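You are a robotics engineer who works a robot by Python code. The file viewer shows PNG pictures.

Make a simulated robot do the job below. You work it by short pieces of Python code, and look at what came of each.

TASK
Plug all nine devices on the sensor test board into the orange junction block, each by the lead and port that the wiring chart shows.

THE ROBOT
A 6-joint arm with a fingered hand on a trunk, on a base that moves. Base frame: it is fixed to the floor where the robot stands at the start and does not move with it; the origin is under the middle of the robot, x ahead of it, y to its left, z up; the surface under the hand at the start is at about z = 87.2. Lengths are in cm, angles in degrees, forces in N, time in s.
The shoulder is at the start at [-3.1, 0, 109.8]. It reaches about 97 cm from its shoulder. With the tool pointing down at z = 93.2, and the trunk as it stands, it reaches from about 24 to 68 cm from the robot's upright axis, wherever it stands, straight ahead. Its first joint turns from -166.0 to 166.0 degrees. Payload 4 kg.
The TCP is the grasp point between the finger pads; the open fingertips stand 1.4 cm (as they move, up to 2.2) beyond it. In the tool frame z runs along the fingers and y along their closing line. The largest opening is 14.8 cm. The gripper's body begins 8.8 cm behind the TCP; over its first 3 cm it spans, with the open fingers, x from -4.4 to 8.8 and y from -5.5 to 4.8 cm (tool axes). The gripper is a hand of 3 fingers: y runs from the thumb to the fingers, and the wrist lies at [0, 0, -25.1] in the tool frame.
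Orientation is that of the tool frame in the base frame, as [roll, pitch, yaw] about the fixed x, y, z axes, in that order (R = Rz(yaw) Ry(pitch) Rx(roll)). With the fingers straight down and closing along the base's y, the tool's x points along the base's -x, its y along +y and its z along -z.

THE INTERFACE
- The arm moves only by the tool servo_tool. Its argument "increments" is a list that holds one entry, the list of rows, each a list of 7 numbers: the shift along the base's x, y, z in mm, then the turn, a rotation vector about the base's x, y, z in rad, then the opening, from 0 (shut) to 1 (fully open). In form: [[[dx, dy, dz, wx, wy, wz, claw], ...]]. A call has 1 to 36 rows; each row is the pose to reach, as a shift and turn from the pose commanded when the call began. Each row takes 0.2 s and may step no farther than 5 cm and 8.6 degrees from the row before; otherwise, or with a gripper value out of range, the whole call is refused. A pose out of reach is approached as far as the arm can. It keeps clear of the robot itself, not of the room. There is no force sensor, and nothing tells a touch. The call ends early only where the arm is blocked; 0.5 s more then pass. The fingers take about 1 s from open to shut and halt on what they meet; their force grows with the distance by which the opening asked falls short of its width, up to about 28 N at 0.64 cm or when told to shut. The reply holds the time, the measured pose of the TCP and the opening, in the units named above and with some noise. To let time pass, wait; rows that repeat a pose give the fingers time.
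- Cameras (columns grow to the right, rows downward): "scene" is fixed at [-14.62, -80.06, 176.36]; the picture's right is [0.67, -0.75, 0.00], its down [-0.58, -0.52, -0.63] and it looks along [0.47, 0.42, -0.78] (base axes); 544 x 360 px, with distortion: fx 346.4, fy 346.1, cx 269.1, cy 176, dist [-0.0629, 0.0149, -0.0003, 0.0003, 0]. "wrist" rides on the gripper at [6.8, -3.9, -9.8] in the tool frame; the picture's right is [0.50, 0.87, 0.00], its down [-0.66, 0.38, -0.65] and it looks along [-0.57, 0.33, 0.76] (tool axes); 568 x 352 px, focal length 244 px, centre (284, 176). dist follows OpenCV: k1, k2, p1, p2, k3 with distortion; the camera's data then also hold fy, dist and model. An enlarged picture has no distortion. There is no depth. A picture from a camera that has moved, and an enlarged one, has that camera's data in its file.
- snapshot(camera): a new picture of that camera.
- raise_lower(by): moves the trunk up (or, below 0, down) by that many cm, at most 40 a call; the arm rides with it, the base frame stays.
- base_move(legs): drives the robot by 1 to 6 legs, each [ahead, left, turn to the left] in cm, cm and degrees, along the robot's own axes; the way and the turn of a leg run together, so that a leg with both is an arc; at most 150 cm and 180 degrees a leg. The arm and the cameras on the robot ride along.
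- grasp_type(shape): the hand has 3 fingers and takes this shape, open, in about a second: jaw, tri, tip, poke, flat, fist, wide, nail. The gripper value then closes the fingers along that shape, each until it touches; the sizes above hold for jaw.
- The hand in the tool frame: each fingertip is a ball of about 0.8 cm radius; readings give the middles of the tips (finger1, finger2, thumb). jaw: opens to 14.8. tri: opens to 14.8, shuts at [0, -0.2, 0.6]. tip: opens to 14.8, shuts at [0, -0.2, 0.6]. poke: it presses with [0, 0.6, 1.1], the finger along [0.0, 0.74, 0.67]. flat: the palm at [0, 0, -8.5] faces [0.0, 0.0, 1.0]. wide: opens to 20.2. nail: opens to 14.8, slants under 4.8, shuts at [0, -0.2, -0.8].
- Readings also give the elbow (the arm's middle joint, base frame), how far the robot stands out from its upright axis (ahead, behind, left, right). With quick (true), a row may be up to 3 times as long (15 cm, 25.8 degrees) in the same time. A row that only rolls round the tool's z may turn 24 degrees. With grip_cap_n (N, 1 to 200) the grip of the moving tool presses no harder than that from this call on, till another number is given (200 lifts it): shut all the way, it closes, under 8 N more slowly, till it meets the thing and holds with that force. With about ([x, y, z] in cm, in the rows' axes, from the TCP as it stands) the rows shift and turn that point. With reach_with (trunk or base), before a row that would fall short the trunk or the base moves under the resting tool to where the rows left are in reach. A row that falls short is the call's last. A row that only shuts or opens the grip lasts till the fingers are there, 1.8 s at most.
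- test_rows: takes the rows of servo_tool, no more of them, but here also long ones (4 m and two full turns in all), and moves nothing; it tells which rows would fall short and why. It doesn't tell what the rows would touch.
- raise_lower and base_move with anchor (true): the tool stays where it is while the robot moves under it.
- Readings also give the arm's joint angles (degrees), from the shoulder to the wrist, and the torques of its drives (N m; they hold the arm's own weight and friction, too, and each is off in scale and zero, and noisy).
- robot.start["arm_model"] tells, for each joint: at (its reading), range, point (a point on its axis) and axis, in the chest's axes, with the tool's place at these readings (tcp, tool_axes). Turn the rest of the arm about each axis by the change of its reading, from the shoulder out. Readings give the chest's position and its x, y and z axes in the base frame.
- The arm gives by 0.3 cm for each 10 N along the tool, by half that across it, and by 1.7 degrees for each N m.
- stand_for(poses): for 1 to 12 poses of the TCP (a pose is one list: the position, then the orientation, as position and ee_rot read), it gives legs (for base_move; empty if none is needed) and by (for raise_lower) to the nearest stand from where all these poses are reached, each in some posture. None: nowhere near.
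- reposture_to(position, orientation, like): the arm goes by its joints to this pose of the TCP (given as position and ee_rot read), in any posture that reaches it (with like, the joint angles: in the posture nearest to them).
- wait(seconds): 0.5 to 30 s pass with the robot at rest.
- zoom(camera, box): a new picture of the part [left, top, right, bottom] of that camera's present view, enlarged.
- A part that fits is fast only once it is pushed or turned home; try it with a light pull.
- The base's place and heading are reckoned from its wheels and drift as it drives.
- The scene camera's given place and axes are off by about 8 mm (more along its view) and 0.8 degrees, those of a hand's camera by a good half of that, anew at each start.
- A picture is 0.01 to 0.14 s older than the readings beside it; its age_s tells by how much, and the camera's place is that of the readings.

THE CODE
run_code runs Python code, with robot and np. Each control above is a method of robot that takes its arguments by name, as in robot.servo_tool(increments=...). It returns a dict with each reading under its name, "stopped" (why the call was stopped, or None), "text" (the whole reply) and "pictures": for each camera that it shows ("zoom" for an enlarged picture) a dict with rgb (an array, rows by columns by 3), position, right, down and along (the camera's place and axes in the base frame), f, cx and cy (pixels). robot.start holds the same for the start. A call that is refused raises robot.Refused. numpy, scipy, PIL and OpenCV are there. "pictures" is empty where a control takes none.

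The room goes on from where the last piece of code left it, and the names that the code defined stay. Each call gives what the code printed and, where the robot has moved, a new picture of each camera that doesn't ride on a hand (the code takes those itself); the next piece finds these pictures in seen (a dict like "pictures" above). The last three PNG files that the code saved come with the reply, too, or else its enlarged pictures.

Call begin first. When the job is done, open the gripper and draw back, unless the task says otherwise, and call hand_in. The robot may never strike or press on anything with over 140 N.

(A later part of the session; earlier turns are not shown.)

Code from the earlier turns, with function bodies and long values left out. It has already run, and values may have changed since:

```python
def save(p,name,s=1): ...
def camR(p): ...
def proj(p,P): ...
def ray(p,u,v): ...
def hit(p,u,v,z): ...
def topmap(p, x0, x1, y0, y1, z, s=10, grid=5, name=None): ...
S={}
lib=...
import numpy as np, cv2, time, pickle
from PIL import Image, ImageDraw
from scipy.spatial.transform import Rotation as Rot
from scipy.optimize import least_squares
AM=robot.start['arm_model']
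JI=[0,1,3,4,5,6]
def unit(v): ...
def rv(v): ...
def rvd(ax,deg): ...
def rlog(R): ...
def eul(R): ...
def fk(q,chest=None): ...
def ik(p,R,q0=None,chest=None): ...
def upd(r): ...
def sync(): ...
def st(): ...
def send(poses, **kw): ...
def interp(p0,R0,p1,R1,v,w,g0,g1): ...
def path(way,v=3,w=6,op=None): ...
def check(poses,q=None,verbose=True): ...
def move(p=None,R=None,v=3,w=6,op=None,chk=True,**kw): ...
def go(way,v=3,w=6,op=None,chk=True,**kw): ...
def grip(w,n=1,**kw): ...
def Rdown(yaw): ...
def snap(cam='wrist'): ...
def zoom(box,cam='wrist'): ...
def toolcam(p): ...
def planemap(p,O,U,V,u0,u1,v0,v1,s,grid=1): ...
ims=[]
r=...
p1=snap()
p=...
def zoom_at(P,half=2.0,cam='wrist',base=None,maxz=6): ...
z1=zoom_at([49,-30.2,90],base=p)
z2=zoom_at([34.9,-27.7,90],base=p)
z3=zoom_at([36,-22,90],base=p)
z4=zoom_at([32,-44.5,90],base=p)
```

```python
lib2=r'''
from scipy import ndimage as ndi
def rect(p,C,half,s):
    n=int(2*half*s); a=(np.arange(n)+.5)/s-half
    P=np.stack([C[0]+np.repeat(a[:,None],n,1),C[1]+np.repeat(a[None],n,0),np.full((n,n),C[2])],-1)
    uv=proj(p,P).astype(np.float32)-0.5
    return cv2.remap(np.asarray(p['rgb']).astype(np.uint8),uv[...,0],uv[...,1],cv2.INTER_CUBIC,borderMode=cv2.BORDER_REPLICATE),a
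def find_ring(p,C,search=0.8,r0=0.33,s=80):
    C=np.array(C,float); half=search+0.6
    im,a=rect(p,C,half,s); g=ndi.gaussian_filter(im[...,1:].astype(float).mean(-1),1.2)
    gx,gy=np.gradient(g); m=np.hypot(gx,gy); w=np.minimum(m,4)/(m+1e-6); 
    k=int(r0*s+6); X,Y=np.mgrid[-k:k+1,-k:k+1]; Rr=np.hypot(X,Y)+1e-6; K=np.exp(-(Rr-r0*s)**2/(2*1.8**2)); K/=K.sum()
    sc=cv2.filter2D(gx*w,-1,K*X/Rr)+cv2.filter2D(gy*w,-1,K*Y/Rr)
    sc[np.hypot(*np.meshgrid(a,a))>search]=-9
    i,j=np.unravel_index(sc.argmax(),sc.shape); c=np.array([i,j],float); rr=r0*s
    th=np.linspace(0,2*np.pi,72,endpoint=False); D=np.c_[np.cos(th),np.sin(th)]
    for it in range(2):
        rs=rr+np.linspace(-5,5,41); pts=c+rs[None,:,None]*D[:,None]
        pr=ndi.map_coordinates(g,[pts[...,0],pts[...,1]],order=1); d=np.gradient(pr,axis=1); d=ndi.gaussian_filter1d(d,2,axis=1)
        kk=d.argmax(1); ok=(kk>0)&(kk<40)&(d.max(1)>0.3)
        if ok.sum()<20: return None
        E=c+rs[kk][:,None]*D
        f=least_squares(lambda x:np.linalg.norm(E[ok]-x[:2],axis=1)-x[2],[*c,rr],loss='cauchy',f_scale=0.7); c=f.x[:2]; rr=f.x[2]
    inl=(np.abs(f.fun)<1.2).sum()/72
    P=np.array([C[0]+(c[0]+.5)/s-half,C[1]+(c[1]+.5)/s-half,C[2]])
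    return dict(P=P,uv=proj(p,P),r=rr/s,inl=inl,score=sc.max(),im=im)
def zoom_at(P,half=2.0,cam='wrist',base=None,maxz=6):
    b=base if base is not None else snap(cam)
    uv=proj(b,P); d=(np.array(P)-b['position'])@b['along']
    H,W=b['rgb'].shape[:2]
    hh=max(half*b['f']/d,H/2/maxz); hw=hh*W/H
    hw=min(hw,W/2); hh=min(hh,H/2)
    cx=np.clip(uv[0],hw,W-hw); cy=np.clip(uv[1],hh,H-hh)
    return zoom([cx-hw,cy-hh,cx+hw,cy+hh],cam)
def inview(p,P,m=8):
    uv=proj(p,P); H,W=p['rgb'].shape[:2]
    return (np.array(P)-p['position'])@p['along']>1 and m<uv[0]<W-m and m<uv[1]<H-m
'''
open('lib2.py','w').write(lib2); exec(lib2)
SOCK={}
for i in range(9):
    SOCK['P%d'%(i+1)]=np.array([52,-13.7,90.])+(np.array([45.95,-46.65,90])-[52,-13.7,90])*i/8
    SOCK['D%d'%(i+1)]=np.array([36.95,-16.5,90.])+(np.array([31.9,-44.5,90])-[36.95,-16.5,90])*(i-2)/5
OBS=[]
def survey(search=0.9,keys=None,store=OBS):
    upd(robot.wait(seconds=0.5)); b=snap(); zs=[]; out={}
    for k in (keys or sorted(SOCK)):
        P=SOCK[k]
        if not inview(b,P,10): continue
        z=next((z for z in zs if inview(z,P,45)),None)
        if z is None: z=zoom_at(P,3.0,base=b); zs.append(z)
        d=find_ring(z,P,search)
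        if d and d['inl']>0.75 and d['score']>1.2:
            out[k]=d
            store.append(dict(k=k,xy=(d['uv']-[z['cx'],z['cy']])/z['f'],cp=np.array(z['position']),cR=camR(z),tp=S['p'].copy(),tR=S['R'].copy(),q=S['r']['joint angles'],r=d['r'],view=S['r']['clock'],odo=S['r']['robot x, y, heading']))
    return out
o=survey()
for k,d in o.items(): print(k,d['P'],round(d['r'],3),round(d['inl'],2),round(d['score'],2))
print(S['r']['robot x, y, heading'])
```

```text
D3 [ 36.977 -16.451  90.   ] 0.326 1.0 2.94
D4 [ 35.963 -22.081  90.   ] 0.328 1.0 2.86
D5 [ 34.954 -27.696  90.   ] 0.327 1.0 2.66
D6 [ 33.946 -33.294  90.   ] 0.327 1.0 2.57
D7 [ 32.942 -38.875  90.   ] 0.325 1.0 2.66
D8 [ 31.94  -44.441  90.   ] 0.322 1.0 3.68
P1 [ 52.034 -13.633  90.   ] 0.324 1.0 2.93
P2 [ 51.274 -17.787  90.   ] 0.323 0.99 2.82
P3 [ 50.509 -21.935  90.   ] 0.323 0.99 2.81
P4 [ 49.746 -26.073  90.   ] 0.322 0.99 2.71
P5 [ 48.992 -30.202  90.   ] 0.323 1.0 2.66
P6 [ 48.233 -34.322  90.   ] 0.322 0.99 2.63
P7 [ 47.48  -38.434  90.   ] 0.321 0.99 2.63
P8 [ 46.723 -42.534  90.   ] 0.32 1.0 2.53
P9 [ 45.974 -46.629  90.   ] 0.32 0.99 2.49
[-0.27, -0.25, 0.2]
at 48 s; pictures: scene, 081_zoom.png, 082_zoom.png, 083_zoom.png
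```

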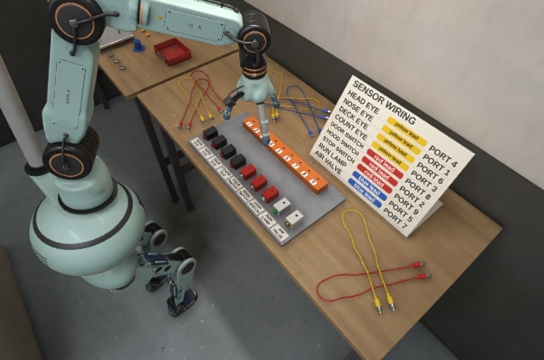

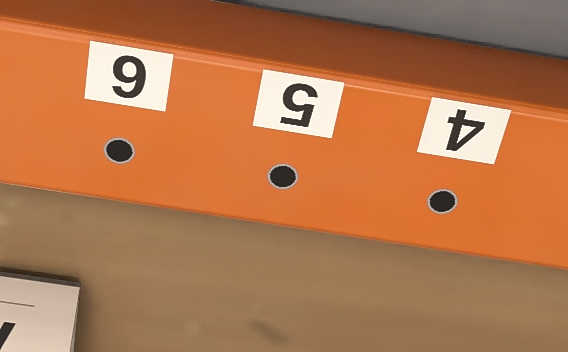

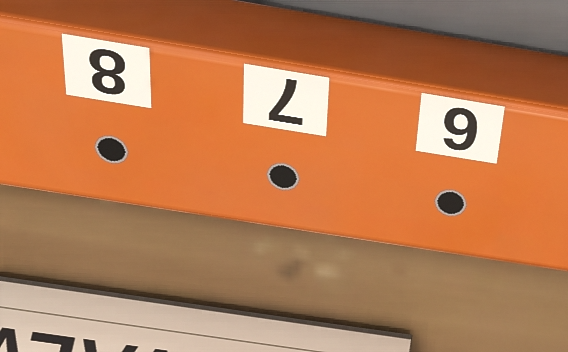

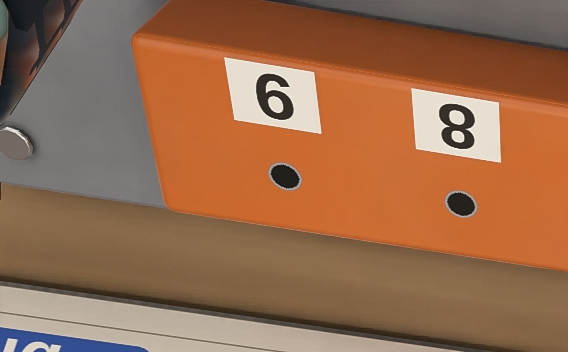

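```python
def tiny(): Image.new('RGB',(8,8)).save('a.png')
views=[([38,-16,102],Rdown(90)),([40,-26,101],Rdown(20)),([40,-22,104],Rdown(-40)),([40,-28,103],Rdown(-100)),([39,-24,101],Rdown(-160)),([36,-38,102],Rdown(-60)),([34,-40,101],Rdown(50)),([38,-30,102],rvd([0,1,0],-20)@Rdown(40)),([40,-20,102],rvd([1,0,0],20)@Rdown(70)),([42,-16,100],rvd([1,0,0],-20)@Rdown(0))]
for p,R in views:
    move(p,R,v=3,w=8); o=survey(search=1.3); st(); print('  ',len(o),S['p']-S['cp'],S['r']['robot x, y, heading'],S['r']['chest position'],[(k,np.round(d['P'][:2]-SOCK[k][:2],2).tolist()) for k,d in list(o.items())[::3]])
tiny()
```

```text
p [37.97, -15.82, 101.89] rot [-180.0, 0.0, -179.6] w 14.71 q [22.6, 8.0, 0.0, 110.7, 4.1, 53.2, -115.0] t 50.7 stop None
   9 [-0.03  0.18 -0.11] [-0.27, -0.25, 0.2] [-6.19, -0.06, 110.29] [('D1', [0.13, -0.09]), ('D4', [0.14, -0.06]), ('P3', [-0.03, -0.08])]
p [40.11, -26.04, 100.81] rot [179.8, -0.3, 110.3] w 14.71 q [33.1, 18.2, 0.0, 98.0, 6.0, 56.7, -56.4] t 53.4 stop None
   10 [ 0.11 -0.04 -0.19] [-0.27, -0.25, 0.2] [-6.19, -0.06, 110.29] [('D5', [0.08, -0.22]), ('P3', [0.11, -0.27]), ('P6', [0.08, -0.28]), ('P9', [0.08, -0.18])]
p [39.99, -22.09, 104.0] rot [-179.7, 0.1, 50.0] w 14.71 q [29.0, 13.0, 0.0, 100.0, 4.9, 59.5, 8.7] t 55.9 stop None
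   14 [-0.01 -0.09  0.  ] [-0.27, -0.25, 0.2] [-6.19, -0.06, 110.29] [('D3', [-0.06, -0.31]), ('D6', [-0.05, -0.25]), ('D9', [-0.03, -0.16]), ('P5', [-0.06, -0.39]), ('P8', [-0.04, -0.41])]
p [39.91, -27.99, 102.88] rot [-179.8, -0.1, -9.7] w 14.71 q [35.2, 18.1, 0.0, 94.6, 6.1, 60.2, 61.7] t 58.3 stop None
   9 [-0.09  0.01 -0.12] [-0.27, -0.25, 0.2] [-6.19, -0.06, 110.29] [('D2', [-0.15, -0.29]), ('D5', [-0.18, -0.23]), ('D8', [-0.23, -0.32])]
p [39.03, -24.2, 100.92] rot [179.8, 0.0, -69.9] w 14.71 q [31.6, 15.4, 0.0, 102.2, 5.6, 55.0, 125.5] t 61.0 stop None
   9 [ 0.03 -0.2  -0.08] [-0.27, -0.25, 0.2] [-6.19, -0.06, 110.29] [('D1', [-0.18, -0.26]), ('D4', [-0.16, -0.05]), ('D7', [-0.18, -0.04])]
p [35.88, -37.83, 101.97] rot [-179.8, 0.0, 30.0] w 14.71 q [46.5, 24.3, 0.0, 87.8, 7.3, 62.1, 10.3] t 64.4 stop None
   7 [-0.12  0.17 -0.03] [-0.27, -0.25, 0.2] [-6.19, -0.06, 110.29] [('D6', [-0.16, -0.25]), ('D9', [-0.13, -0.12]), ('P9', [-0.18, -0.29])]
p [34.15, -39.93, 100.84] rot [180.0, -0.3, 140.1] w 14.71 q [49.6, 25.5, 0.0, 88.3, 7.8, 60.9, -103.1] t 68.2 stop None
   11 [ 0.15  0.07 -0.16] [-0.27, -0.25, 0.2] [-6.19, -0.06, 110.29] [('D4', [0.15, -0.17]), ('D8', [0.12, -0.26]), ('P5', [0.2, -0.27]), ('P8', [0.15, -0.32])]
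p [37.98, -30.11, 101.92] rot [164.3, 12.8, 128.5] w 14.71 q [45.4, 11.4, 0.0, 111.3, 32.1, 40.6, -107.3] t 69.9 stop None
   10 [-0.02 -0.11 -0.08] [-0.27, -0.25, 0.2] [-6.19, -0.06, 110.29] [('D7', [0.12, -0.19]), ('P3', [0.17, -0.1]), ('P6', [0.17, -0.19]), ('P9', [0.19, -0.18])]
p [40.15, -20.02, 101.99] rot [161.1, -6.7, 160.9] w 14.72 q [35.4, 20.4, 0.0, 95.4, 22.7, 70.6, -115.6] t 71.8 stop None
   9 [ 0.15 -0.02 -0.01] [-0.27, -0.25, 0.2] [-6.2, -0.06, 110.29] [('D1', [0.15, -0.25]), ('D4', [0.17, -0.26]), ('P3', [0.06, -0.27])]
p [42.18, -15.99, 99.91] rot [179.8, 20.1, 90.2] w 14.72 q [9.9, 12.5, 0.0, 109.8, -24.9, 47.9, 6.9] t 74.7 stop None
   15 [ 0.18  0.01 -0.09] [-0.27, -0.25, 0.2] [-6.2, -0.06, 110.29] [('D3', [-0.13, -0.35]), ('D6', [-0.05, -0.26]), ('D9', [0.05, -0.02]), ('P4', [-0.05, -0.42]), ('P7', [-0.0, -0.4])]
at 75 s; pictures: scene, a.png
```

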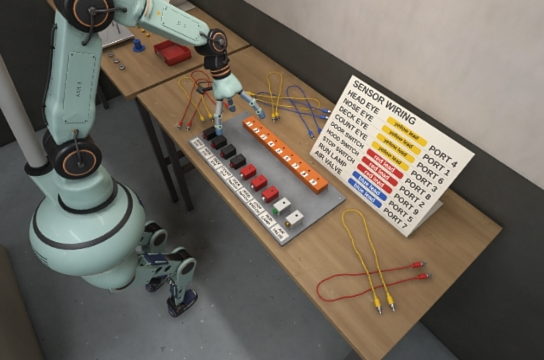

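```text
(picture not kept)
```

```python
keys=sorted(SOCK)
def ba(mode,OBS=OBS):
    def f(x):
        dR=rv(x[:3]); dt=x[3:6]; X=x[7:].reshape(-1,3); out=[]
        for o in OBS:
            if mode=='cam':
                u,_,v=np.linalg.svd(o['cR']); R=u@v; q=dR@(R@(X[keys.index(o['k'])]-o['cp']))+dt
            else:
                q=dR@(TC0R@(o['tR'].T@(X[keys.index(o['k'])]-o['tp'])-TC0p))+dt
            out+=list((q[:2]/q[2]*(1+x[6])-o['xy'])*q[2])
        return np.r_[out,x[6]*100]
    s=least_squares(f,np.r_[np.zeros(7),np.array([SOCK[k] for k in keys]).ravel()],loss='soft_l1',f_scale=0.05)
    return s
tcs=np.array([o['tR'].T@(o['cp']-o['tp']) for o in OBS]); print(np.unique(np.round(tcs,2),axis=0))
TC0p=tcs.mean(0); TC0R=Rot.from_matrix([o['cR']@o['tR'] for o in OBS]).mean().as_matrix(); print(TC0p,TC0R)
for mode in('cam','tcp'):
    s=ba(mode); res=s.fun[:-1].reshape(-1,2); print(mode,'rms',np.sqrt((res**2).mean()),'rot',np.degrees(s.x[:3]),'dt',s.x[3:6],s.x[6])
    print(s.x[7:].reshape(-1,3))
    for v in sorted(set(o['view'] for o in OBS)):
        m=[o['view']==v for o in OBS]; print(v,res[m].mean(0),res[m].std(0))
```

```text
[[ 6.71 -4.24 -9.65]
 [ 6.75 -3.94 -9.66]
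 [ 6.78 -4.26 -9.66]
 [ 6.78 -4.16 -9.65]
 [ 6.79 -3.75 -9.48]
 [ 6.81 -4.05 -9.64]
 [ 6.81 -3.87 -9.53]
 [ 6.83 -3.86 -9.55]
 [ 6.86 -3.98 -9.69]
 [ 6.93 -3.73 -9.71]
 [ 6.94 -3.94 -9.58]]
[ 6.822 -3.99  -9.619] [[ 0.5    0.866  0.   ]
 [-0.655  0.378 -0.654]
 [-0.566  0.327  0.757]]
cam rms 0.05360502513040322 rot [0.249 0.498 0.272] dt [-0.256  0.283  0.06 ] 0.0004898712668713431
[[ 38.92   -5.625  90.011]
 [ 37.935 -11.106  89.933]
 [ 36.893 -16.657  89.88 ]
 [ 35.892 -22.265  89.868]
 [ 34.866 -27.839  89.901]
 [ 33.866 -33.439  89.906]
 [ 32.867 -38.99   89.956]
 [ 31.851 -44.555  89.999]
 [ 30.819 -50.193  90.004]
 [ 51.816 -13.932  89.989]
 [ 51.063 -18.009  89.998]
 [ 50.315 -22.097  90.024]
 [ 49.621 -26.225  89.968]
 [ 48.876 -30.35   89.984]
 [ 48.122 -34.418  90.001]
 [ 47.398 -38.59   89.983]
 [ 46.591 -42.615  90.066]
 [ 45.847 -46.703  90.083]]
48.5 [-0.051  0.024] [0.035 0.018]
50.7 [-0.028 -0.016] [0.02  0.021]
53.4 [-0.043 -0.006] [0.017 0.011]
55.9 [-0.009  0.005] [0.018 0.014]
58.3 [-0.045  0.011] [0.033 0.022]
61.0 [-0.013  0.011] [0.035 0.025]
64.4 [0.058 0.034] [0.054 0.045]
68.2 [ 0.119 -0.017] [0.044 0.007]
69.9 [-0.044 -0.005] [0.017 0.007]
71.8 [ 0.085 -0.037] [0.023 0.016]
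74.7 [0.093 0.003] [0.028 0.025]
tcp rms 0.06503923061267057 rot [0.006 0.27  0.097] dt [-0.166  0.045  0.257] -0.0001454967026977117
[[ 38.939  -5.285  90.046]
 [ 37.939 -10.881  90.051]
 [ 36.914 -16.529  90.076]
 [ 35.906 -22.131  90.101]
 [ 34.859 -27.778  90.019]
 [ 33.851 -33.309  90.104]
 [ 32.838 -38.957  90.102]
 [ 31.805 -44.46   90.156]
 [ 30.837 -49.996  90.177]
 [ 51.987 -13.74   90.013]
 [ 51.235 -17.87   90.042]
 [ 50.448 -22.014  90.073]
 [ 49.682 -26.14   90.089]
 [ 48.925 -30.277  90.108]
 [ 48.179 -34.388  90.08 ]
 [ 47.406 -38.495  90.103]
 [ 46.625 -42.602  90.13 ]
 [ 45.872 -46.712  90.132]]
48.5 [0.089 0.016] [0.047 0.02 ]
50.7 [-0.039  0.014] [0.034 0.013]
53.4 [-0.022  0.046] [0.015 0.018]
55.9 [ 0.051 -0.103] [0.025 0.032]
58.3 [0.062 0.035] [0.047 0.017]
61.0 [-0.079  0.052] [0.042 0.036]
64.4 [0.106 0.035] [0.041 0.027]
68.2 [-0.029 -0.048] [0.02  0.023]
69.9 [ 0.01  -0.015] [0.017 0.007]
71.8 [-0.015 -0.039] [0.012 0.014]
74.7 [-0.102  0.004] [0.062 0.018]
at 75 s; pictures: none, as the robot has not moved
```

```python
sc_=ba('cam'); CAMdR=rv(sc_.x[:3]); CAMdt=sc_.x[3:6].copy()
st_=ba('tcp'); TCR=rv(st_.x[:3])@TC0R; TCp=TC0p-TCR.T@st_.x[3:6]; print(TCp)
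Xs=(sc_.x[7:]+st_.x[7:]).reshape(-1,3)/2
for k,X in zip(keys,Xs): SOCK[k]=X.copy()
lib3=r'''
def fixcam(p):
    # average of two calibrated estimates of the wrist camera pose
    u,_,v=np.linalg.svd(camR(p)); R1=CAMdR@u@v; c1=np.array(p['position'])-R1.T@CAMdt
    R2=TCR@p['tR'].T; c2=p['tp']+p['tR']@TCp
    R=Rot.from_matrix([R1,R2]).mean().as_matrix(); p['raw']=(np.array(p['position']),camR(p))
    p['position']=(c1+c2)/2; p['right'],p['down'],p['along']=R
    return p
def snap(cam='wrist'):
    r=robot.snapshot(camera=cam); p=dict(r['pictures'][cam]); p['tp']=S['p'].copy(); p['tR']=S['R'].copy()
    return fixcam(p) if cam=='wrist' else fixscene(p)
def zoom(box,cam='wrist'):
    r=robot.zoom(camera=cam,box=[float(b) for b in box]); p=dict(r['pictures']['zoom']); p['tp']=S['p'].copy(); p['tR']=S['R'].copy()
    return fixcam(p) if cam=='wrist' else fixscene(p)
def fixscene(p):
    if 'SCN' in S: p['position']=S['SCN'][0].copy(); p['right'],p['down'],p['along']=S['SCN'][1]
    return p
def settle(): return upd(robot.wait(seconds=0.5))
def tile(ims,name='a.png',cols=2):
    ims=[np.array(i['rgb'] if isinstance(i,dict) else i).astype(np.uint8) for i in ims]
    H=max(i.shape[0] for i in ims); W=max(i.shape[1] for i in ims); rows=(len(ims)+cols-1)//cols
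    o=np.zeros((rows*H,min(cols,len(ims))*W,3),np.uint8)
    for k,i in enumerate(ims): o[k//cols*H:k//cols*H+i.shape[0],k%cols*W:k%cols*W+i.shape[1]]=i
    Image.fromarray(o).save(name)
def tiny(): Image.new('RGB',(8,8)).save('a.png')
'''
open('lib3.py','w').write(lib3); exec(lib3)
move([46,2,100],Rdown(60),w=8); settle(); st()
b1=snap(); za=zoom_at([50.5,2,87.3],4,base=b1); zb=zoom_at([43.5,2,87.3],4,base=b1)
move([46,2,100],Rdown(-120),w=8); settle(); st()
b2=snap(); zc=zoom_at([50.5,2,87.3],4,base=b2); zd=zoom_at([43.5,2,87.3],4,base=b2)
tile([topmap(za,47,55,-3,7,87.3,s=55,grid=1),topmap(zb,40,48,-3,7,87.3,s=55,grid=1),topmap(zc,47,55,-3,7,87.3,s=55,grid=1),topmap(zd,40,48,-3,7,87.3,s=55,grid=1)])
tile([b1,b2],'b.png')
```

```text
[ 7.079 -3.946 -9.784]
p [45.97, 1.85, 100.07] rot [179.8, 0.0, 150.1] w 14.72 q [-2.3, 15.5, 0.0, 101.9, -0.3, 53.7, -57.7] t 77.3 stop None
p [46.3, 1.91, 99.88] rot [179.8, -0.1, -29.7] w 14.72 q [-2.5, 15.8, 0.0, 101.3, -0.7, 54.0, 122.6] t 82.8 stop None
at 83 s; pictures: scene, a.png, b.png
```

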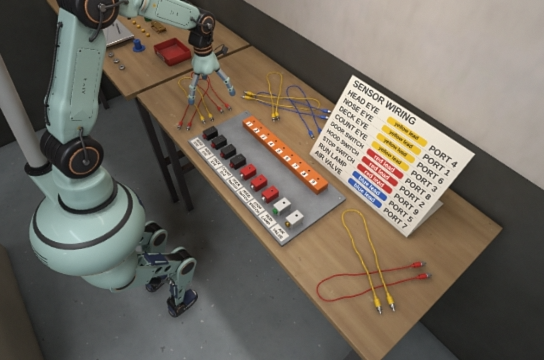

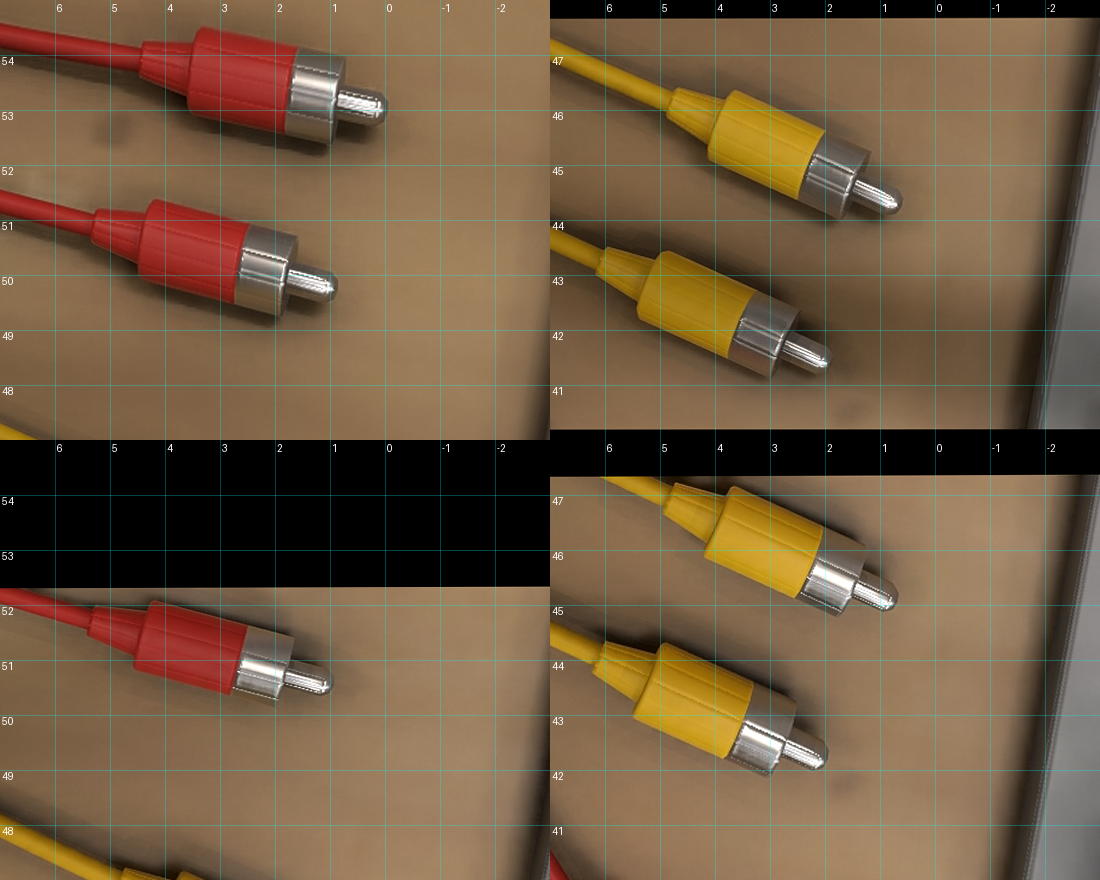

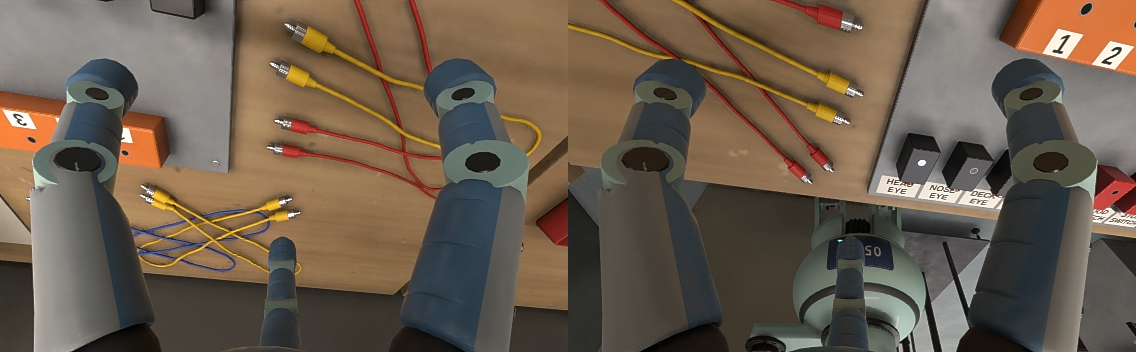

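```python
lib4=r'''
# plug: origin = front face of the collar, a = toward the pin tip; s measured along a
DIM=dict(Lp=1.0,rp=0.3,Lc=0.9,rc=0.78,Lb=1.85,rb=0.8,Lr=1.0,r1=0.52,r2=0.32)
def basis(a):
    u=unit(np.cross(a,[0.3,0.5,0.81])) if abs(np.dot(a,[0.3,0.5,0.81]))<.9 else unit(np.cross(a,[1,0,0])); return u,np.cross(a,u)
def prof(s,D):
    s=np.asarray(s); sb=-D['Lc']-D['Lb']
    return np.where(s>D['Lp'],-1,np.where(s>D['Lp']-D['rp'],np.sqrt(np.maximum(D['rp']**2-(s-D['Lp']+D['rp'])**2,0)),np.where(s>0,D['rp'],np.where(s>-D['Lc'],D['rc'],np.where(s>sb,D['rb'],np.where(s>sb-D['Lr'],D['r1']+(D['r2']-D['r1'])*(sb-s)/D['Lr'],-1))))))
def model_pts(o,a,c,D):
    # edge points P, tangents T, labels; fixed count
    w=c-o; wp=w-(w@a)*a; dist=np.linalg.norm(wp); e1=wp/dist; e2=np.cross(a,e1)
    P=[];T=[];L=[]; sb=-D['Lc']-D['Lb']
    def sil(s0,s1,ra,rb_,n,lab):
        for t in np.linspace(.1,.9,n):
            s=s0+(s1-s0)*t; r=ra+(rb_-ra)*t; k=(rb_-ra)/(s1-s0); cs=np.clip((r+k*(w@a-s))/dist,-1,1)
            for sg in(1,-1):
                nrm=cs*e1+sg*np.sqrt(1-cs*cs)*e2; P.append(o+s*a+r*nrm); T.append(unit(a+k*nrm)); L.append(lab)
    def circ(s,r,n,lab):
        for t in (np.arange(n)+.5)*2*np.pi/n:
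            P.append(o+s*a+r*(np.cos(t)*e1+np.sin(t)*e2)); T.append(-np.sin(t)*e1+np.cos(t)*e2); L.append(lab)
    sil(-D['Lc'],sb,D['rb'],D['rb'],12,0); sil(0,-D['Lc'],D['rc'],D['rc'],6,1); sil(D['Lp']-D['rp'],0,D['rp'],D['rp'],5,2); sil(sb,sb-D['Lr'],D['r1'],D['r2'],6,3)
    circ(-D['Lc'],D['rb'],32,4); circ(0,D['rc'],32,5); circ(sb,D['rb'],32,6)
    ct=o+(D['Lp']-D['rp'])*a; v=unit(c-ct); f1=unit(a-(a@v)*v); f2=np.cross(v,f1)
    for t in np.linspace(-1.3,1.3,9):
        P.append(ct+D['rp']*(np.cos(t)*f1+np.sin(t)*f2)); T.append(-np.sin(t)*f1+np.cos(t)*f2); L.append(7)
    return np.array(P),np.array(T),np.array(L)
def selfvis(P,o,a,c,D):
    d=c-P; d/=np.linalg.norm(d,axis=1)[:,None]; t=np.arange(0.06,5,0.06)
    Q=P[:,None]+t[None,:,None]*d[:,None]-o; s=Q@a; r=np.linalg.norm(Q-s[...,None]*a,axis=2)
    return ~((r<prof(s,D)-0.035)&(r<prof(s+.03,D)-.035)&(r<prof(s-.03,D)-.035)).any(1)
def colmask(rgb,col):
    h=cv2.cvtColor(np.asarray(rgb).astype(np.uint8),cv2.COLOR_RGB2HSV).astype(int); H,Sa,V=h[...,0],h[...,1],h[...,2]
    if col=='r': return ((H<6)|(H>172))&(Sa>140)&(V>40)
    if col=='y': return (H>17)&(H<32)&(Sa>175)&(V>60)
    if col=='b': return (H>108)&(H<122)&(Sa>145)&(V>40)
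    if col=='f': return ((H>96)&(H<=108)&(Sa>60))
def fit_plug(pics,o,a,col,D=None,zfix=None,fitdim=False,rng=(0.35,0.2,0.1,0.06,0.05),occl=None,prior=None):
    D=dict(D or DIM); o=np.array(o,float); a=unit(a); dk=list(D); G=[]
    for p in pics:
        im=ndi.gaussian_filter(np.asarray(p['rgb']).astype(float),(0.8,0.8,0)); cm=ndi.gaussian_filter(colmask(p['rgb'],col).astype(float),1.0)
        G.append((im,cm,colmask(p['rgb'],'f')))
    for R_ in rng:
        M=[]
        for p,(im,cm,fm) in zip(pics,G):
            c=np.array(p['position']); P,T,L=model_pts(o,a,c,D); vis=selfvis(P,o,a,c,D)
            if occl is not None: vis&=~occl(P,c,p)
            uv=proj(p,P); tn=proj(p,P+.01*T)-uv; tn/=np.linalg.norm(tn,axis=1)[:,None]; n=np.c_[-tn[:,1],tn[:,0]]
            sc=p['f']/((o-c)@p['along']); ts=np.arange(-max(R_*sc,2.5),max(R_*sc,2.5)+.01,.25)
            Q=uv[:,None]+ts[None,:,None]*n[:,None]-.5; H,W=cm.shape
            vis&=(Q[...,0].min(1)>1)&(Q[...,0].max(1)<W-2)&(Q[...,1].min(1)>1)&(Q[...,1].max(1)<H-2)
            pr=np.stack([np.mean([ndi.map_coordinates(im[...,k],[Q[...,1]+j*tn[:,1:2],Q[...,0]+j*tn[:,0:1]],order=1) for j in(-1.5,0,1.5)],0) for k in range(3)],-1)
            ch=pr/(pr.sum(-1,keepdims=True)+30)*600
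            gr=np.linalg.norm(np.gradient(ch,axis=1),axis=2)*4; gi=np.minimum(np.linalg.norm(np.gradient(pr,axis=1),axis=2)*4,14)
            gm=ndi.gaussian_filter1d(np.abs(np.gradient(ndi.map_coordinates(cm,[Q[...,1],Q[...,0]],order=1),axis=1))*4,4,axis=1)
            isc=np.isin(L,[0,3,4,6])
            g=np.where(isc[:,None],gr*(0.25+3*gm),gr+0.35*gi)*np.exp(-.5*(ts/ts[-1])**2)
            k=g.argmax(1); vis&=(k>0)&(k<len(ts)-1)&(g.max(1)>2.5)
            E=uv+ts[k][:,None]*n; wt=np.where(isc,1,.6 if R_<.15 else .25)*vis
            M.append((E,n,wt,sc,L))
        u,v=basis(a)
        def unpack(x):
            DD={k:D[k]+x[5+i] for i,k in enumerate(dk)} if fitdim else D
            return o+x[:3],unit(a+x[3]*u+x[4]*v),DD
        def f(x):
            oo,aa,DD=unpack(x); out=[]
            for p,(E,n,wt,sc,L) in zip(pics,M):
                P,_,_=model_pts(oo,aa,np.array(p['position']),DD); out.append(((proj(p,P)-E)*n).sum(1)/sc*wt)
            ex=[x*0.01]
            if zfix is not None: ex.append([(oo[2]-1.4*aa[2]-zfix[0])*zfix[1],aa[2]*zfix[2]])
            if prior is not None: ex.append(prior(oo,aa))
            nr=sum(len(t) for t in out); r=np.concatenate(out); fs=max(R_*.15,0.012)
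            r=np.sign(r)*fs*np.sqrt(np.log1p((r/fs)**2))
            return np.concatenate([r]+ex)
        s=least_squares(f,np.zeros(5+(len(dk) if fitdim else 0)),max_nfev=12,diff_step=None,x_scale=1); o,a,D=unpack(s.x)
    n_in=0;n_all=0;pts=[]
    for p,(E,n,wt,sc,L) in zip(pics,M):
        P,_,_=model_pts(o,a,np.array(p['position']),D); r=((proj(p,P)-E)*n).sum(1)/sc; ok=(wt>0)&(np.abs(r)<max(0.025,0.7/sc)); n_in+=ok.sum(); n_all+=(wt>0).sum(); pts.append((E,ok,wt>0))
    return dict(o=o,a=a,D=D,nin=int(n_in),nall=int(n_all),pts=pts)
def draw_plug(p,o,a,D=None,s=1,pts=None,marks=()):
    D=D or DIM; im=Image.fromarray(np.asarray(p['rgb']).astype(np.uint8)); im=im.resize((int(im.width*s),int(im.height*s)),Image.LANCZOS); d=ImageDraw.Draw(im)
    c=np.array(p['position']); P,T,L=model_pts(o,a,c,D); vis=selfvis(P,o,a,c,D)
    for (x,y),v in zip(proj(p,P)*s,vis):
        if v: d.ellipse([x-1,y-1,x+1,y+1],fill=(0,255,0))
    for m in marks:
        x,y=proj(p,m)*s; d.line([x-5,y,x+5,y],fill=(255,0,255)); d.line([x,y-5,x,y+5],fill=(255,0,255))
    return im
def hd(deg): return np.array([np.cos(np.radians(deg)),np.sin(np.radians(deg)),0])
def head(a): return float(np.degrees(np.arctan2(a[1],a[0])))
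'''
open('lib4.py','w').write(lib4); exec(lib4)
t=time.time()
F1=fit_plug([za,zc],[50.55,1.8,86.26],hd(-103),'r',fitdim=True)
F2=fit_plug([zb,zd],[45.05,1.4,86.26],hd(-113),'y',fitdim=True)
F3=fit_plug([zb,zd],[42.1,2.75,86.26],hd(-114),'y',fitdim=True)
for F in(F1,F2,F3): print(F['o'],F['a'],{k:round(v,3) for k,v in F['D'].items()},F['nin'],F['nall'])
print(time.time()-t)
tile([draw_plug(za,F1['o'],F1['a'],F1['D']),draw_plug(zc,F1['o'],F1['a'],F1['D']),draw_plug(zb,F3['o'],F3['a'],F3['D']),draw_plug(zd,F3['o'],F3['a'],F3['D'])])
```

```text
[50.601  1.814 86.172] [-0.251 -0.968 -0.032] {'Lp': np.float64(0.941), 'rp': np.float64(0.263), 'Lc': np.float64(0.915), 'rc': np.float64(0.685), 'Lb': np.float64(1.868), 'rb': np.float64(0.666), 'Lr': np.float64(4.701), 'r1': np.float64(0.441), 'r2': np.float64(-0.355)} 187 239
[44.983  1.495 86.029] [-0.41  -0.91  -0.068] {'Lp': np.float64(0.962), 'rp': np.float64(0.205), 'Lc': np.float64(0.916), 'rc': np.float64(0.65), 'Lb': np.float64(1.873), 'rb': np.float64(0.685), 'Lr': np.float64(0.464), 'r1': np.float64(0.439), 'r2': np.float64(0.438)} 201 247
[42.014  2.785 86.126] [-0.385 -0.922 -0.032] {'Lp': np.float64(0.962), 'rp': np.float64(0.225), 'Lc': np.float64(0.915), 'rc': np.float64(0.642), 'Lb': np.float64(1.921), 'rb': np.float64(0.68), 'Lr': np.float64(-0.213), 'r1': np.float64(0.401), 'r2': np.float64(0.338)} 145 231
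23.934364318847656
at 83 s; pictures: a.png
```

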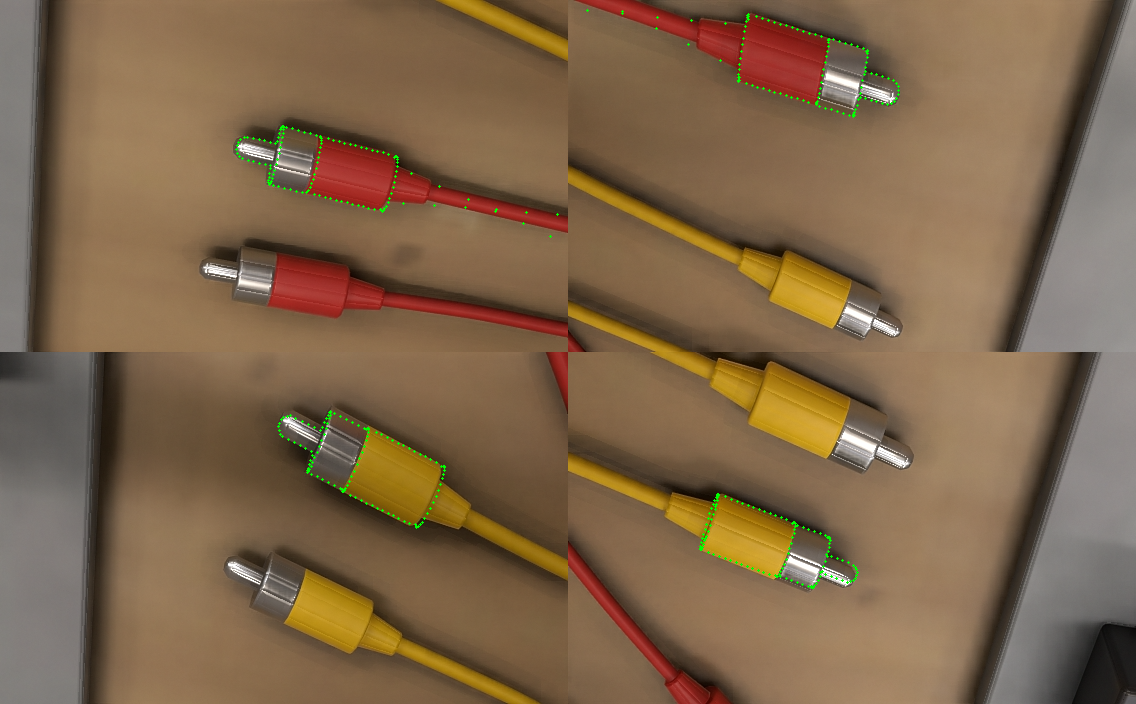

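```python
lib5=r'''
DIM=dict(Lp=0.98,rp=0.25,Lc=0.92,rc=0.69,Lb=1.87,rb=0.70,Lr=0.95,r1=0.44,r2=0.30)
_T=[np.linspace(.1,.9,n) for n in(12,6,5,6)]; _th=(np.arange(32)+.5)*2*np.pi/32; _tt=np.linspace(-1.3,1.3,9)
_L=np.r_[np.tile(np.repeat([0,1,2,3],[12,6,5,6]),2),np.repeat([4,5,6],32),np.full(9,7)]
def cr(a,b): return np.array([a[1]*b[2]-a[2]*b[1],a[2]*b[0]-a[0]*b[2],a[0]*b[1]-a[1]*b[0]])
def model_pts(o,a,c,D):
    w=c-o; wp=w-(w@a)*a; dist=np.linalg.norm(wp); e1=wp/dist; e2=cr(a,e1); sb=-D['Lc']-D['Lb']
    seg=[(-D['Lc'],sb,D['rb'],D['rb']),(0,-D['Lc'],D['rc'],D['rc']),(D['Lp']-D['rp'],0,D['rp'],D['rp']),(sb,sb-D['Lr'],D['r1'],D['r2'])]
    s=np.concatenate([g[0]+(g[1]-g[0])*t for g,t in zip(seg,_T)]); r=np.concatenate([g[2]+(g[3]-g[2])*t for g,t in zip(seg,_T)]); k=np.concatenate([np.full(len(t),(g[3]-g[2])/(g[1]-g[0])) for g,t in zip(seg,_T)])
    cs=np.clip((r+k*(w@a-s))/dist,-1,1); sn=np.sqrt(1-cs*cs); P=[];T=[]
    for sg in(1,-1):
        n=cs[:,None]*e1+sg*sn[:,None]*e2; P.append(o+s[:,None]*a+r[:,None]*n); T.append(a+k[:,None]*n)
    n=np.cos(_th)[:,None]*e1+np.sin(_th)[:,None]*e2; t=-np.sin(_th)[:,None]*e1+np.cos(_th)[:,None]*e2
    for s_,r_ in((-D['Lc'],D['rb']),(0,D['rc']),(sb,D['rb'])): P.append(o+s_*a+r_*n); T.append(t)
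    ct=o+(D['Lp']-D['rp'])*a; v=unit(c-ct); f1=unit(a-(a@v)*v); f2=cr(v,f1)
    P.append(ct+D['rp']*(np.cos(_tt)[:,None]*f1+np.sin(_tt)[:,None]*f2)); T.append(-np.sin(_tt)[:,None]*f1+np.cos(_tt)[:,None]*f2)
    return np.vstack(P),np.vstack(T),_L
'''
open('lib5.py','w').write(lib5); exec(lib5)
src=lib4[lib4.index('def fit_plug'):lib4.index('def draw_plug')].replace("dk=list(D)","dk=[k for k in D if k!='Lr']"); exec(src); open('lib5.py','a').write(src)
t=time.time()
Fs=[]
for pics,F,c in(([za,zc],F1,'r'),([zb,zd],F2,'y'),([zb,zd],F3,'y')):
    G=fit_plug(pics,F['o']+[0,0,.05],unit(F['a']*[1,1,0]),c,fitdim=True,rng=(0.12,0.08,0.05,0.05)); Fs.append(G)
    print(G['o'],G['a'],{k:round(float(v),3) for k,v in G['D'].items()},G['nin'],G['nall'])
    for p in pics:
        H=fit_plug([p],G['o'],G['a'],c,rng=(0.12,0.08,0.05,0.05)); print('   single',H['o'],H['a'],H['nin'],H['nall'])
print(time.time()-t)
G=Fs[0]
tile([draw_plug(za,G['o'],G['a'],s=3).crop((600,300,1400,720)),draw_plug(zd,Fs[2]['o'],Fs[2]['a'],s=3).crop((200,330,1000,750))],cols=1)
```

```text
Traceback (most recent call last):
  File "code13", line 25, in <module>
    G=fit_plug(pics,F['o']+[0,0,.05],unit(F['a']*[1,1,0]),c,fitdim=True,rng=(0.12,0.08,0.05,0.05)); Fs.append(G)
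KeyError: 'Lr'
at 83 s; pictures: none, as the robot has not moved
```

```python
src=src.replace("DD={k:D[k]+x[5+i] for i,k in enumerate(dk)} if","DD={**D,**{k:D[k]+x[5+i] for i,k in enumerate(dk)}} if"); exec(src); open('lib5.py','w').write(lib5+src)
t=time.time()
Fs=[]
for pics,F,c in(([za,zc],F1,'r'),([zb,zd],F2,'y'),([zb,zd],F3,'y')):
    G=fit_plug(pics,F['o']+[0,0,.05],unit(F['a']*[1,1,0]),c,fitdim=True,rng=(0.12,0.08,0.05,0.05)); Fs.append(G)
    print(G['o'],G['a'],{k:round(float(v),3) for k,v in G['D'].items()},G['nin'],G['nall'])
    for p in pics:
        H=fit_plug([p],G['o'],G['a'],c,rng=(0.12,0.08,0.05,0.05)); print('   single',H['o'],H['a'],H['nin'],H['nall'])
print(time.time()-t)
G=Fs[0]
tile([draw_plug(za,G['o'],G['a'],s=3).crop((600,300,1400,720)),draw_plug(zd,Fs[2]['o'],Fs[2]['a'],s=3).crop((200,330,1000,750))],cols=1)
```

```text
[50.601  1.811 86.184] [-0.251 -0.968 -0.018] {'Lp': 0.949, 'rp': 0.264, 'Lc': 0.912, 'rc': 0.684, 'Lb': 1.865, 'rb': 0.667, 'Lr': 0.95, 'r1': 0.428, 'r2': 0.288} 198 247
   single [50.997  1.779 85.479] [-0.213 -0.974 -0.074] 101 131
   single [50.548  1.825 85.803] [-0.253 -0.967 -0.019] 101 123
[44.982  1.496 86.034] [-0.411 -0.91  -0.062] {'Lp': 0.963, 'rp': 0.208, 'Lc': 0.914, 'rc': 0.649, 'Lb': 1.871, 'rb': 0.686, 'Lr': 0.95, 'r1': 0.441, 'r2': 0.317} 202 253
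   single [45.101  1.463 85.796] [-0.378 -0.92  -0.103] 107 130
   single [44.907  1.512 85.924] [-0.419 -0.907 -0.041] 104 118
[42.009  2.79  86.135] [-0.393 -0.92  -0.012] {'Lp': 0.965, 'rp': 0.222, 'Lc': 0.897, 'rc': 0.644, 'Lb': 1.931, 'rb': 0.674, 'Lr': 0.95, 'r1': 0.441, 'r2': 0.293} 156 254
   single [42.081  2.798 85.737] [-0.379 -0.921 -0.093] 99 124
   single [42.031  2.838 86.273] [-0.423 -0.905 -0.03 ] 104 125
2.854734420776367
at 83 s; pictures: a.png
```

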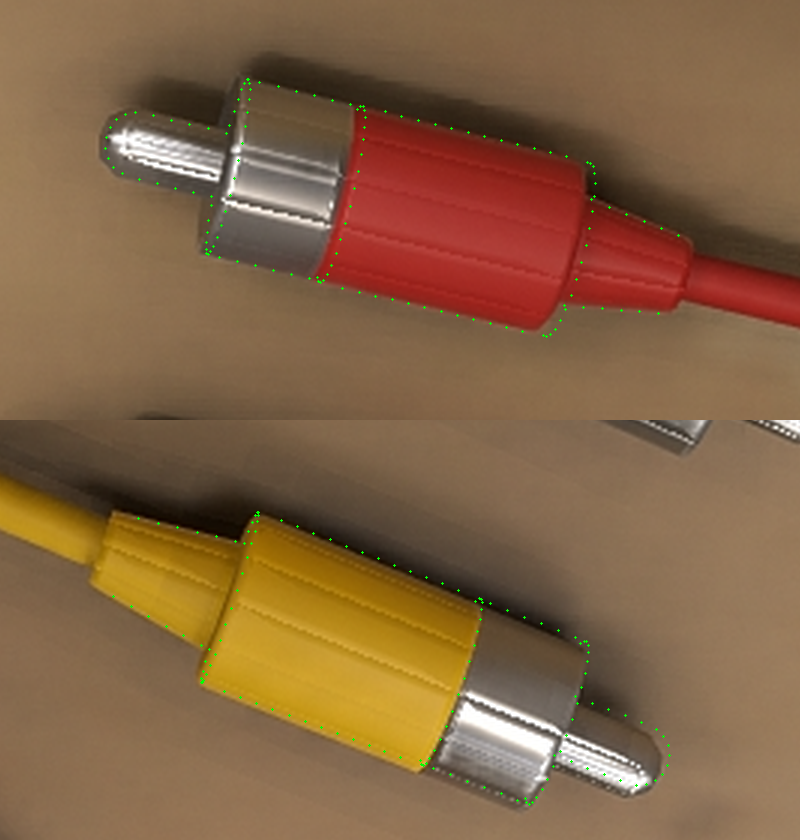

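```python
DIM.update(rb=0.68,rc=0.68,Lb=1.88,Lc=0.91,Lp=0.96)
ZT=85.45
K=np.array([0,0,1.])
def RB(a,th):
    a=unit(np.array(a)*[1,1,0]); t=np.radians(th); z=a*np.cos(t)-K*np.sin(t); y=-a*np.sin(t)-K*np.cos(t); return np.c_[np.cross(y,z),y,z]
def poseB(o,a,th,sg,zt=None):
    R=RB(a,th); m=np.array(o)+sg*unit(a); m[2]=(ZT if zt is None else zt)+0.8
    return m-R@np.array([0,0.855,0.6]),R
o,a=Fs[2]['o'],Fs[2]['a']
p,R=poseB(o,a,40,-2.1); print(p,eul(R),ik(p,R,[0,15,0,100,0,50,-60]))
move([44,4,100],Rdown(-30),w=8,op=3.0); move(None,Rdown(67),w=8)
move(p+[0,0,8],R); move(p+[0,0,2.5],R,v=1.5); settle(); st()
b=snap(); z=zoom_at(o-1.4*a,3.5,base=b); F=fit_plug([z],o,a,'y',zfix=(ZT+.69,1,5)); print(F['o'],F['a'],F['nin'],F['nall'],S['p']-S['cp'])
tile([b,draw_plug(z,F['o'],F['a']),zoom_at(o,12,'scene')])
```

```text
[42.798  4.638 87.291] [-130.       0.     156.867] (array([-22.52 ,  47.724,   0.   ,  84.599, -35.393,  82.883, -24.647]), np.float64(1.1976959748579526e-14))
p [42.8, 4.72, 89.62] rot [-130.0, -0.1, 156.8] w 2.95 q [-22.6, 44.8, 0.0, 85.8, -35.2, 84.2, -25.7] t 92.6 stop None
[42.058  2.441 86.147] [-0.407 -0.913 -0.001] 75 95 [ 0.002  0.082 -0.171]
at 93 s; pictures: scene, a.png
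```

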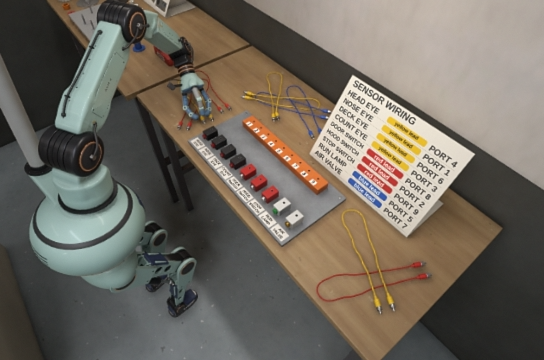

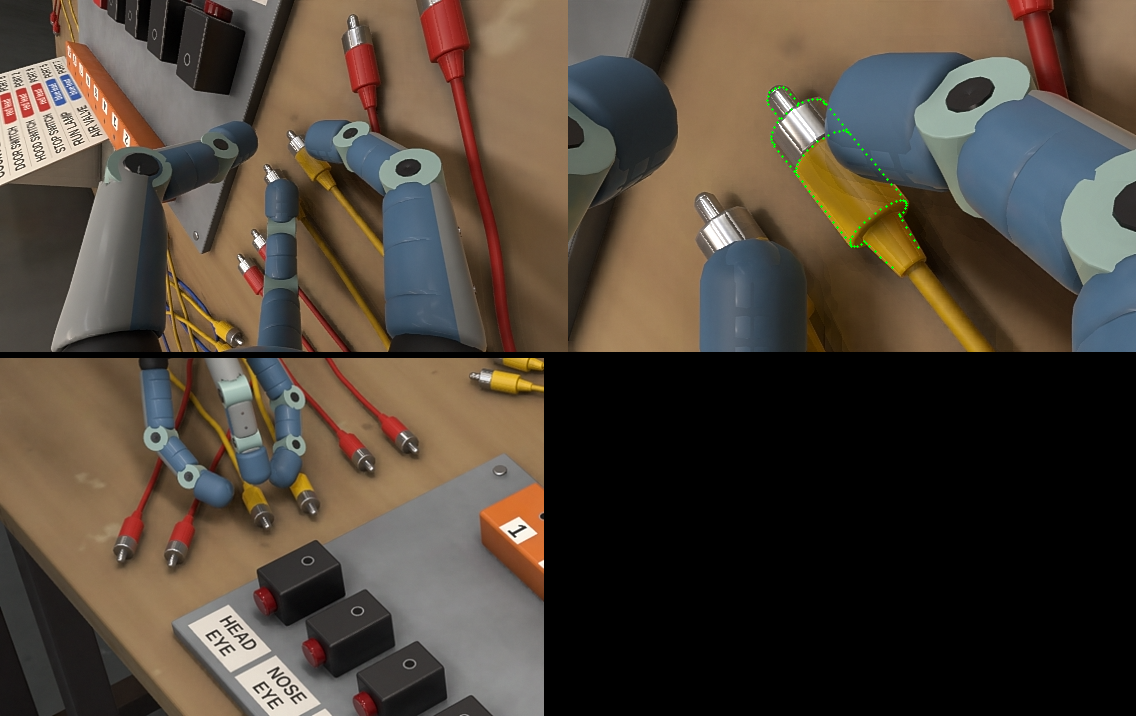

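```python
o,a=F['o'],F['a']
p,R=poseB(o,a,40,-2.1)
def tq(): return np.array(S['r']['joint torques'])[[0,1,3,4,5,6]]
off=S['p']-S['cp']
for dz in [1.2,0.8,0.55,0.35]:
    move(p+[0,0,dz]-off,R,v=0.6); print(dz,S['p']-p,tq(),S['r']['fingertips'])
grip(2.1,2); print(S['r']['grip_width'])
for dz in [0.2,0.1,0.0]:
    move(p+[0,0,dz]-off,R,v=0.6); print(dz,S['p']-p,tq(),S['r']['fingertips'])
b=snap(); z=zoom_at(o-1.4*a,3.0,base=b)
tile([b,z,zoom_at(o,5,'scene')])
```

```text
1.2 [-0.087 -0.086  1.469] [ -0.27 -18.11  -4.63  -0.24  -0.2   -0.05] [[2.01, 1.14, 0.62], [-1.64, 0.77, 0.3], [0.01, -2.32, 0.6]]
0.8 [-0.037  0.104  1.419] [  0.21 -15.68  -3.46   0.03  -1.41  -0.16] [[2.01, 1.14, 0.62], [-1.66, 0.61, 0.41], [0.01, -2.32, 0.6]]
0.55 [-0.017  0.114  1.379] [ -0.08 -12.8   -2.84   0.59  -2.89  -0.33] [[2.01, 1.14, 0.62], [-1.72, 0.57, 0.61], [0.01, -2.32, 0.6]]
0.35 [-0.067  0.104  1.409] [  0.39 -11.36  -3.07   0.6   -3.86  -0.41] [[2.01, 1.14, 0.62], [-1.8, 0.73, 0.57], [0.01, -2.32, 0.6]]
2.07
0.2 [ 0.163 -0.056  0.599] [ -1.05 -16.81  -3.03   0.64  -0.09  -0.08] [[1.64, 0.88, 0.56], [-1.82, 0.87, 0.59], [0.02, -1.92, 0.61]]
0.1 [ 0.113 -0.026  0.439] [ -1.74 -16.4   -3.34   0.83  -0.46  -0.11] [[1.61, 0.81, 0.61], [-1.73, 0.81, 0.61], [0.02, -1.92, 0.61]]
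0.0 [ 0.173 -0.236  0.539] [ -1.72 -15.77  -2.74   1.07  -1.07  -0.05] [[1.61, 0.82, 0.52], [-1.53, 0.79, 0.53], [0.02, -1.92, 0.61]]
at 100 s; pictures: scene, a.png
```

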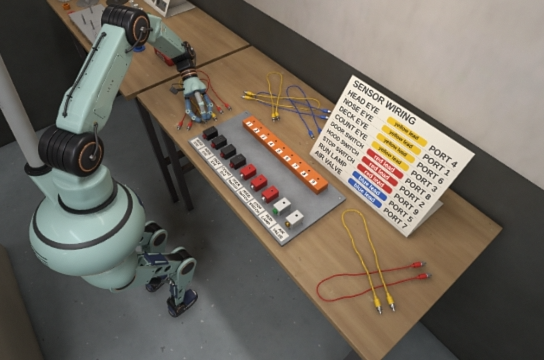

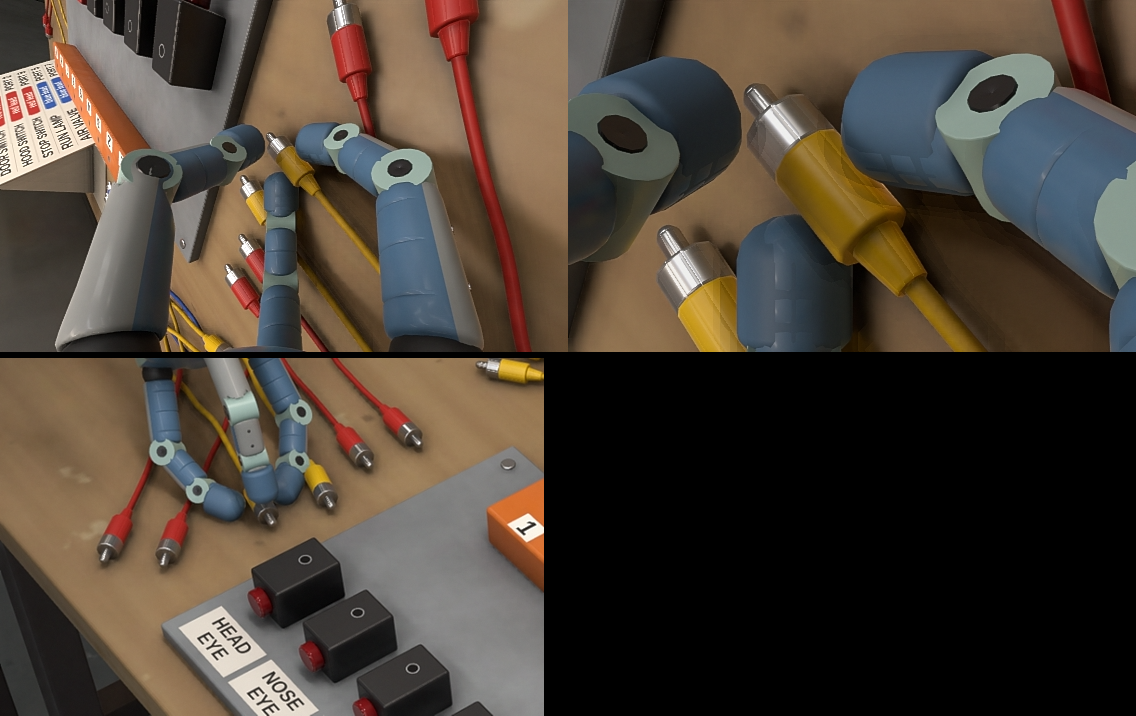

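```python
lib6=r'''
def intool(p):
    q=dict(p); q['position']=TCp.copy(); q['right'],q['down'],q['along']=TCR; return q
def tq(): return np.array(S['r']['joint torques'])[[0,1,3,4,5,6]]
def tips(): return np.array(S['r']['fingertips'])
def report_hand(o,a,T=None):
    T=tips() if T is None else T
    d=T-o; s=d@a; rad=d-s[:,None]*a
    print('plug o',o,'a',a,'tilt',round(float(np.degrees(np.arccos(a[2]))),1),'| tips s',s,'dist',np.linalg.norm(rad,axis=1))
    return rad
'''
open('lib6.py','w').write(lib6); exec(lib6)
zt_=intool(z); ot=S['R'].T@(o-S['p']); at=S['R'].T@a
G=fit_plug([zt_],ot,at,'y'); print(G['nin'],G['nall']); rad=report_hand(G['o'],G['a']); print(rad@S['R'].T)
print(S['p']+S['R']@G['o'],S['R']@G['a'], S['p']+tips()@S['R'].T)
tile([draw_plug(zt_,G['o'],G['a'],s=2,marks=tips())])
```

```text
44 57
plug o [-0.545  0.364  3.845] a [-0.002 -0.744  0.669] tilt 48.0 | tips s [-2.566 -2.531 -0.465] dist [3.053 2.394 3.973]
[[-1.848  1.147  2.143]
 [ 1.026 -0.119  2.16 ]
 [-0.3    0.734  3.893]]
[42.455  1.338 85.081] [-0.4   -0.906  0.14 ] [[41.632  4.809 86.865]
 [44.492  3.513 86.887]
 [42.341  2.493 88.909]]
at 100 s; pictures: a.png
```

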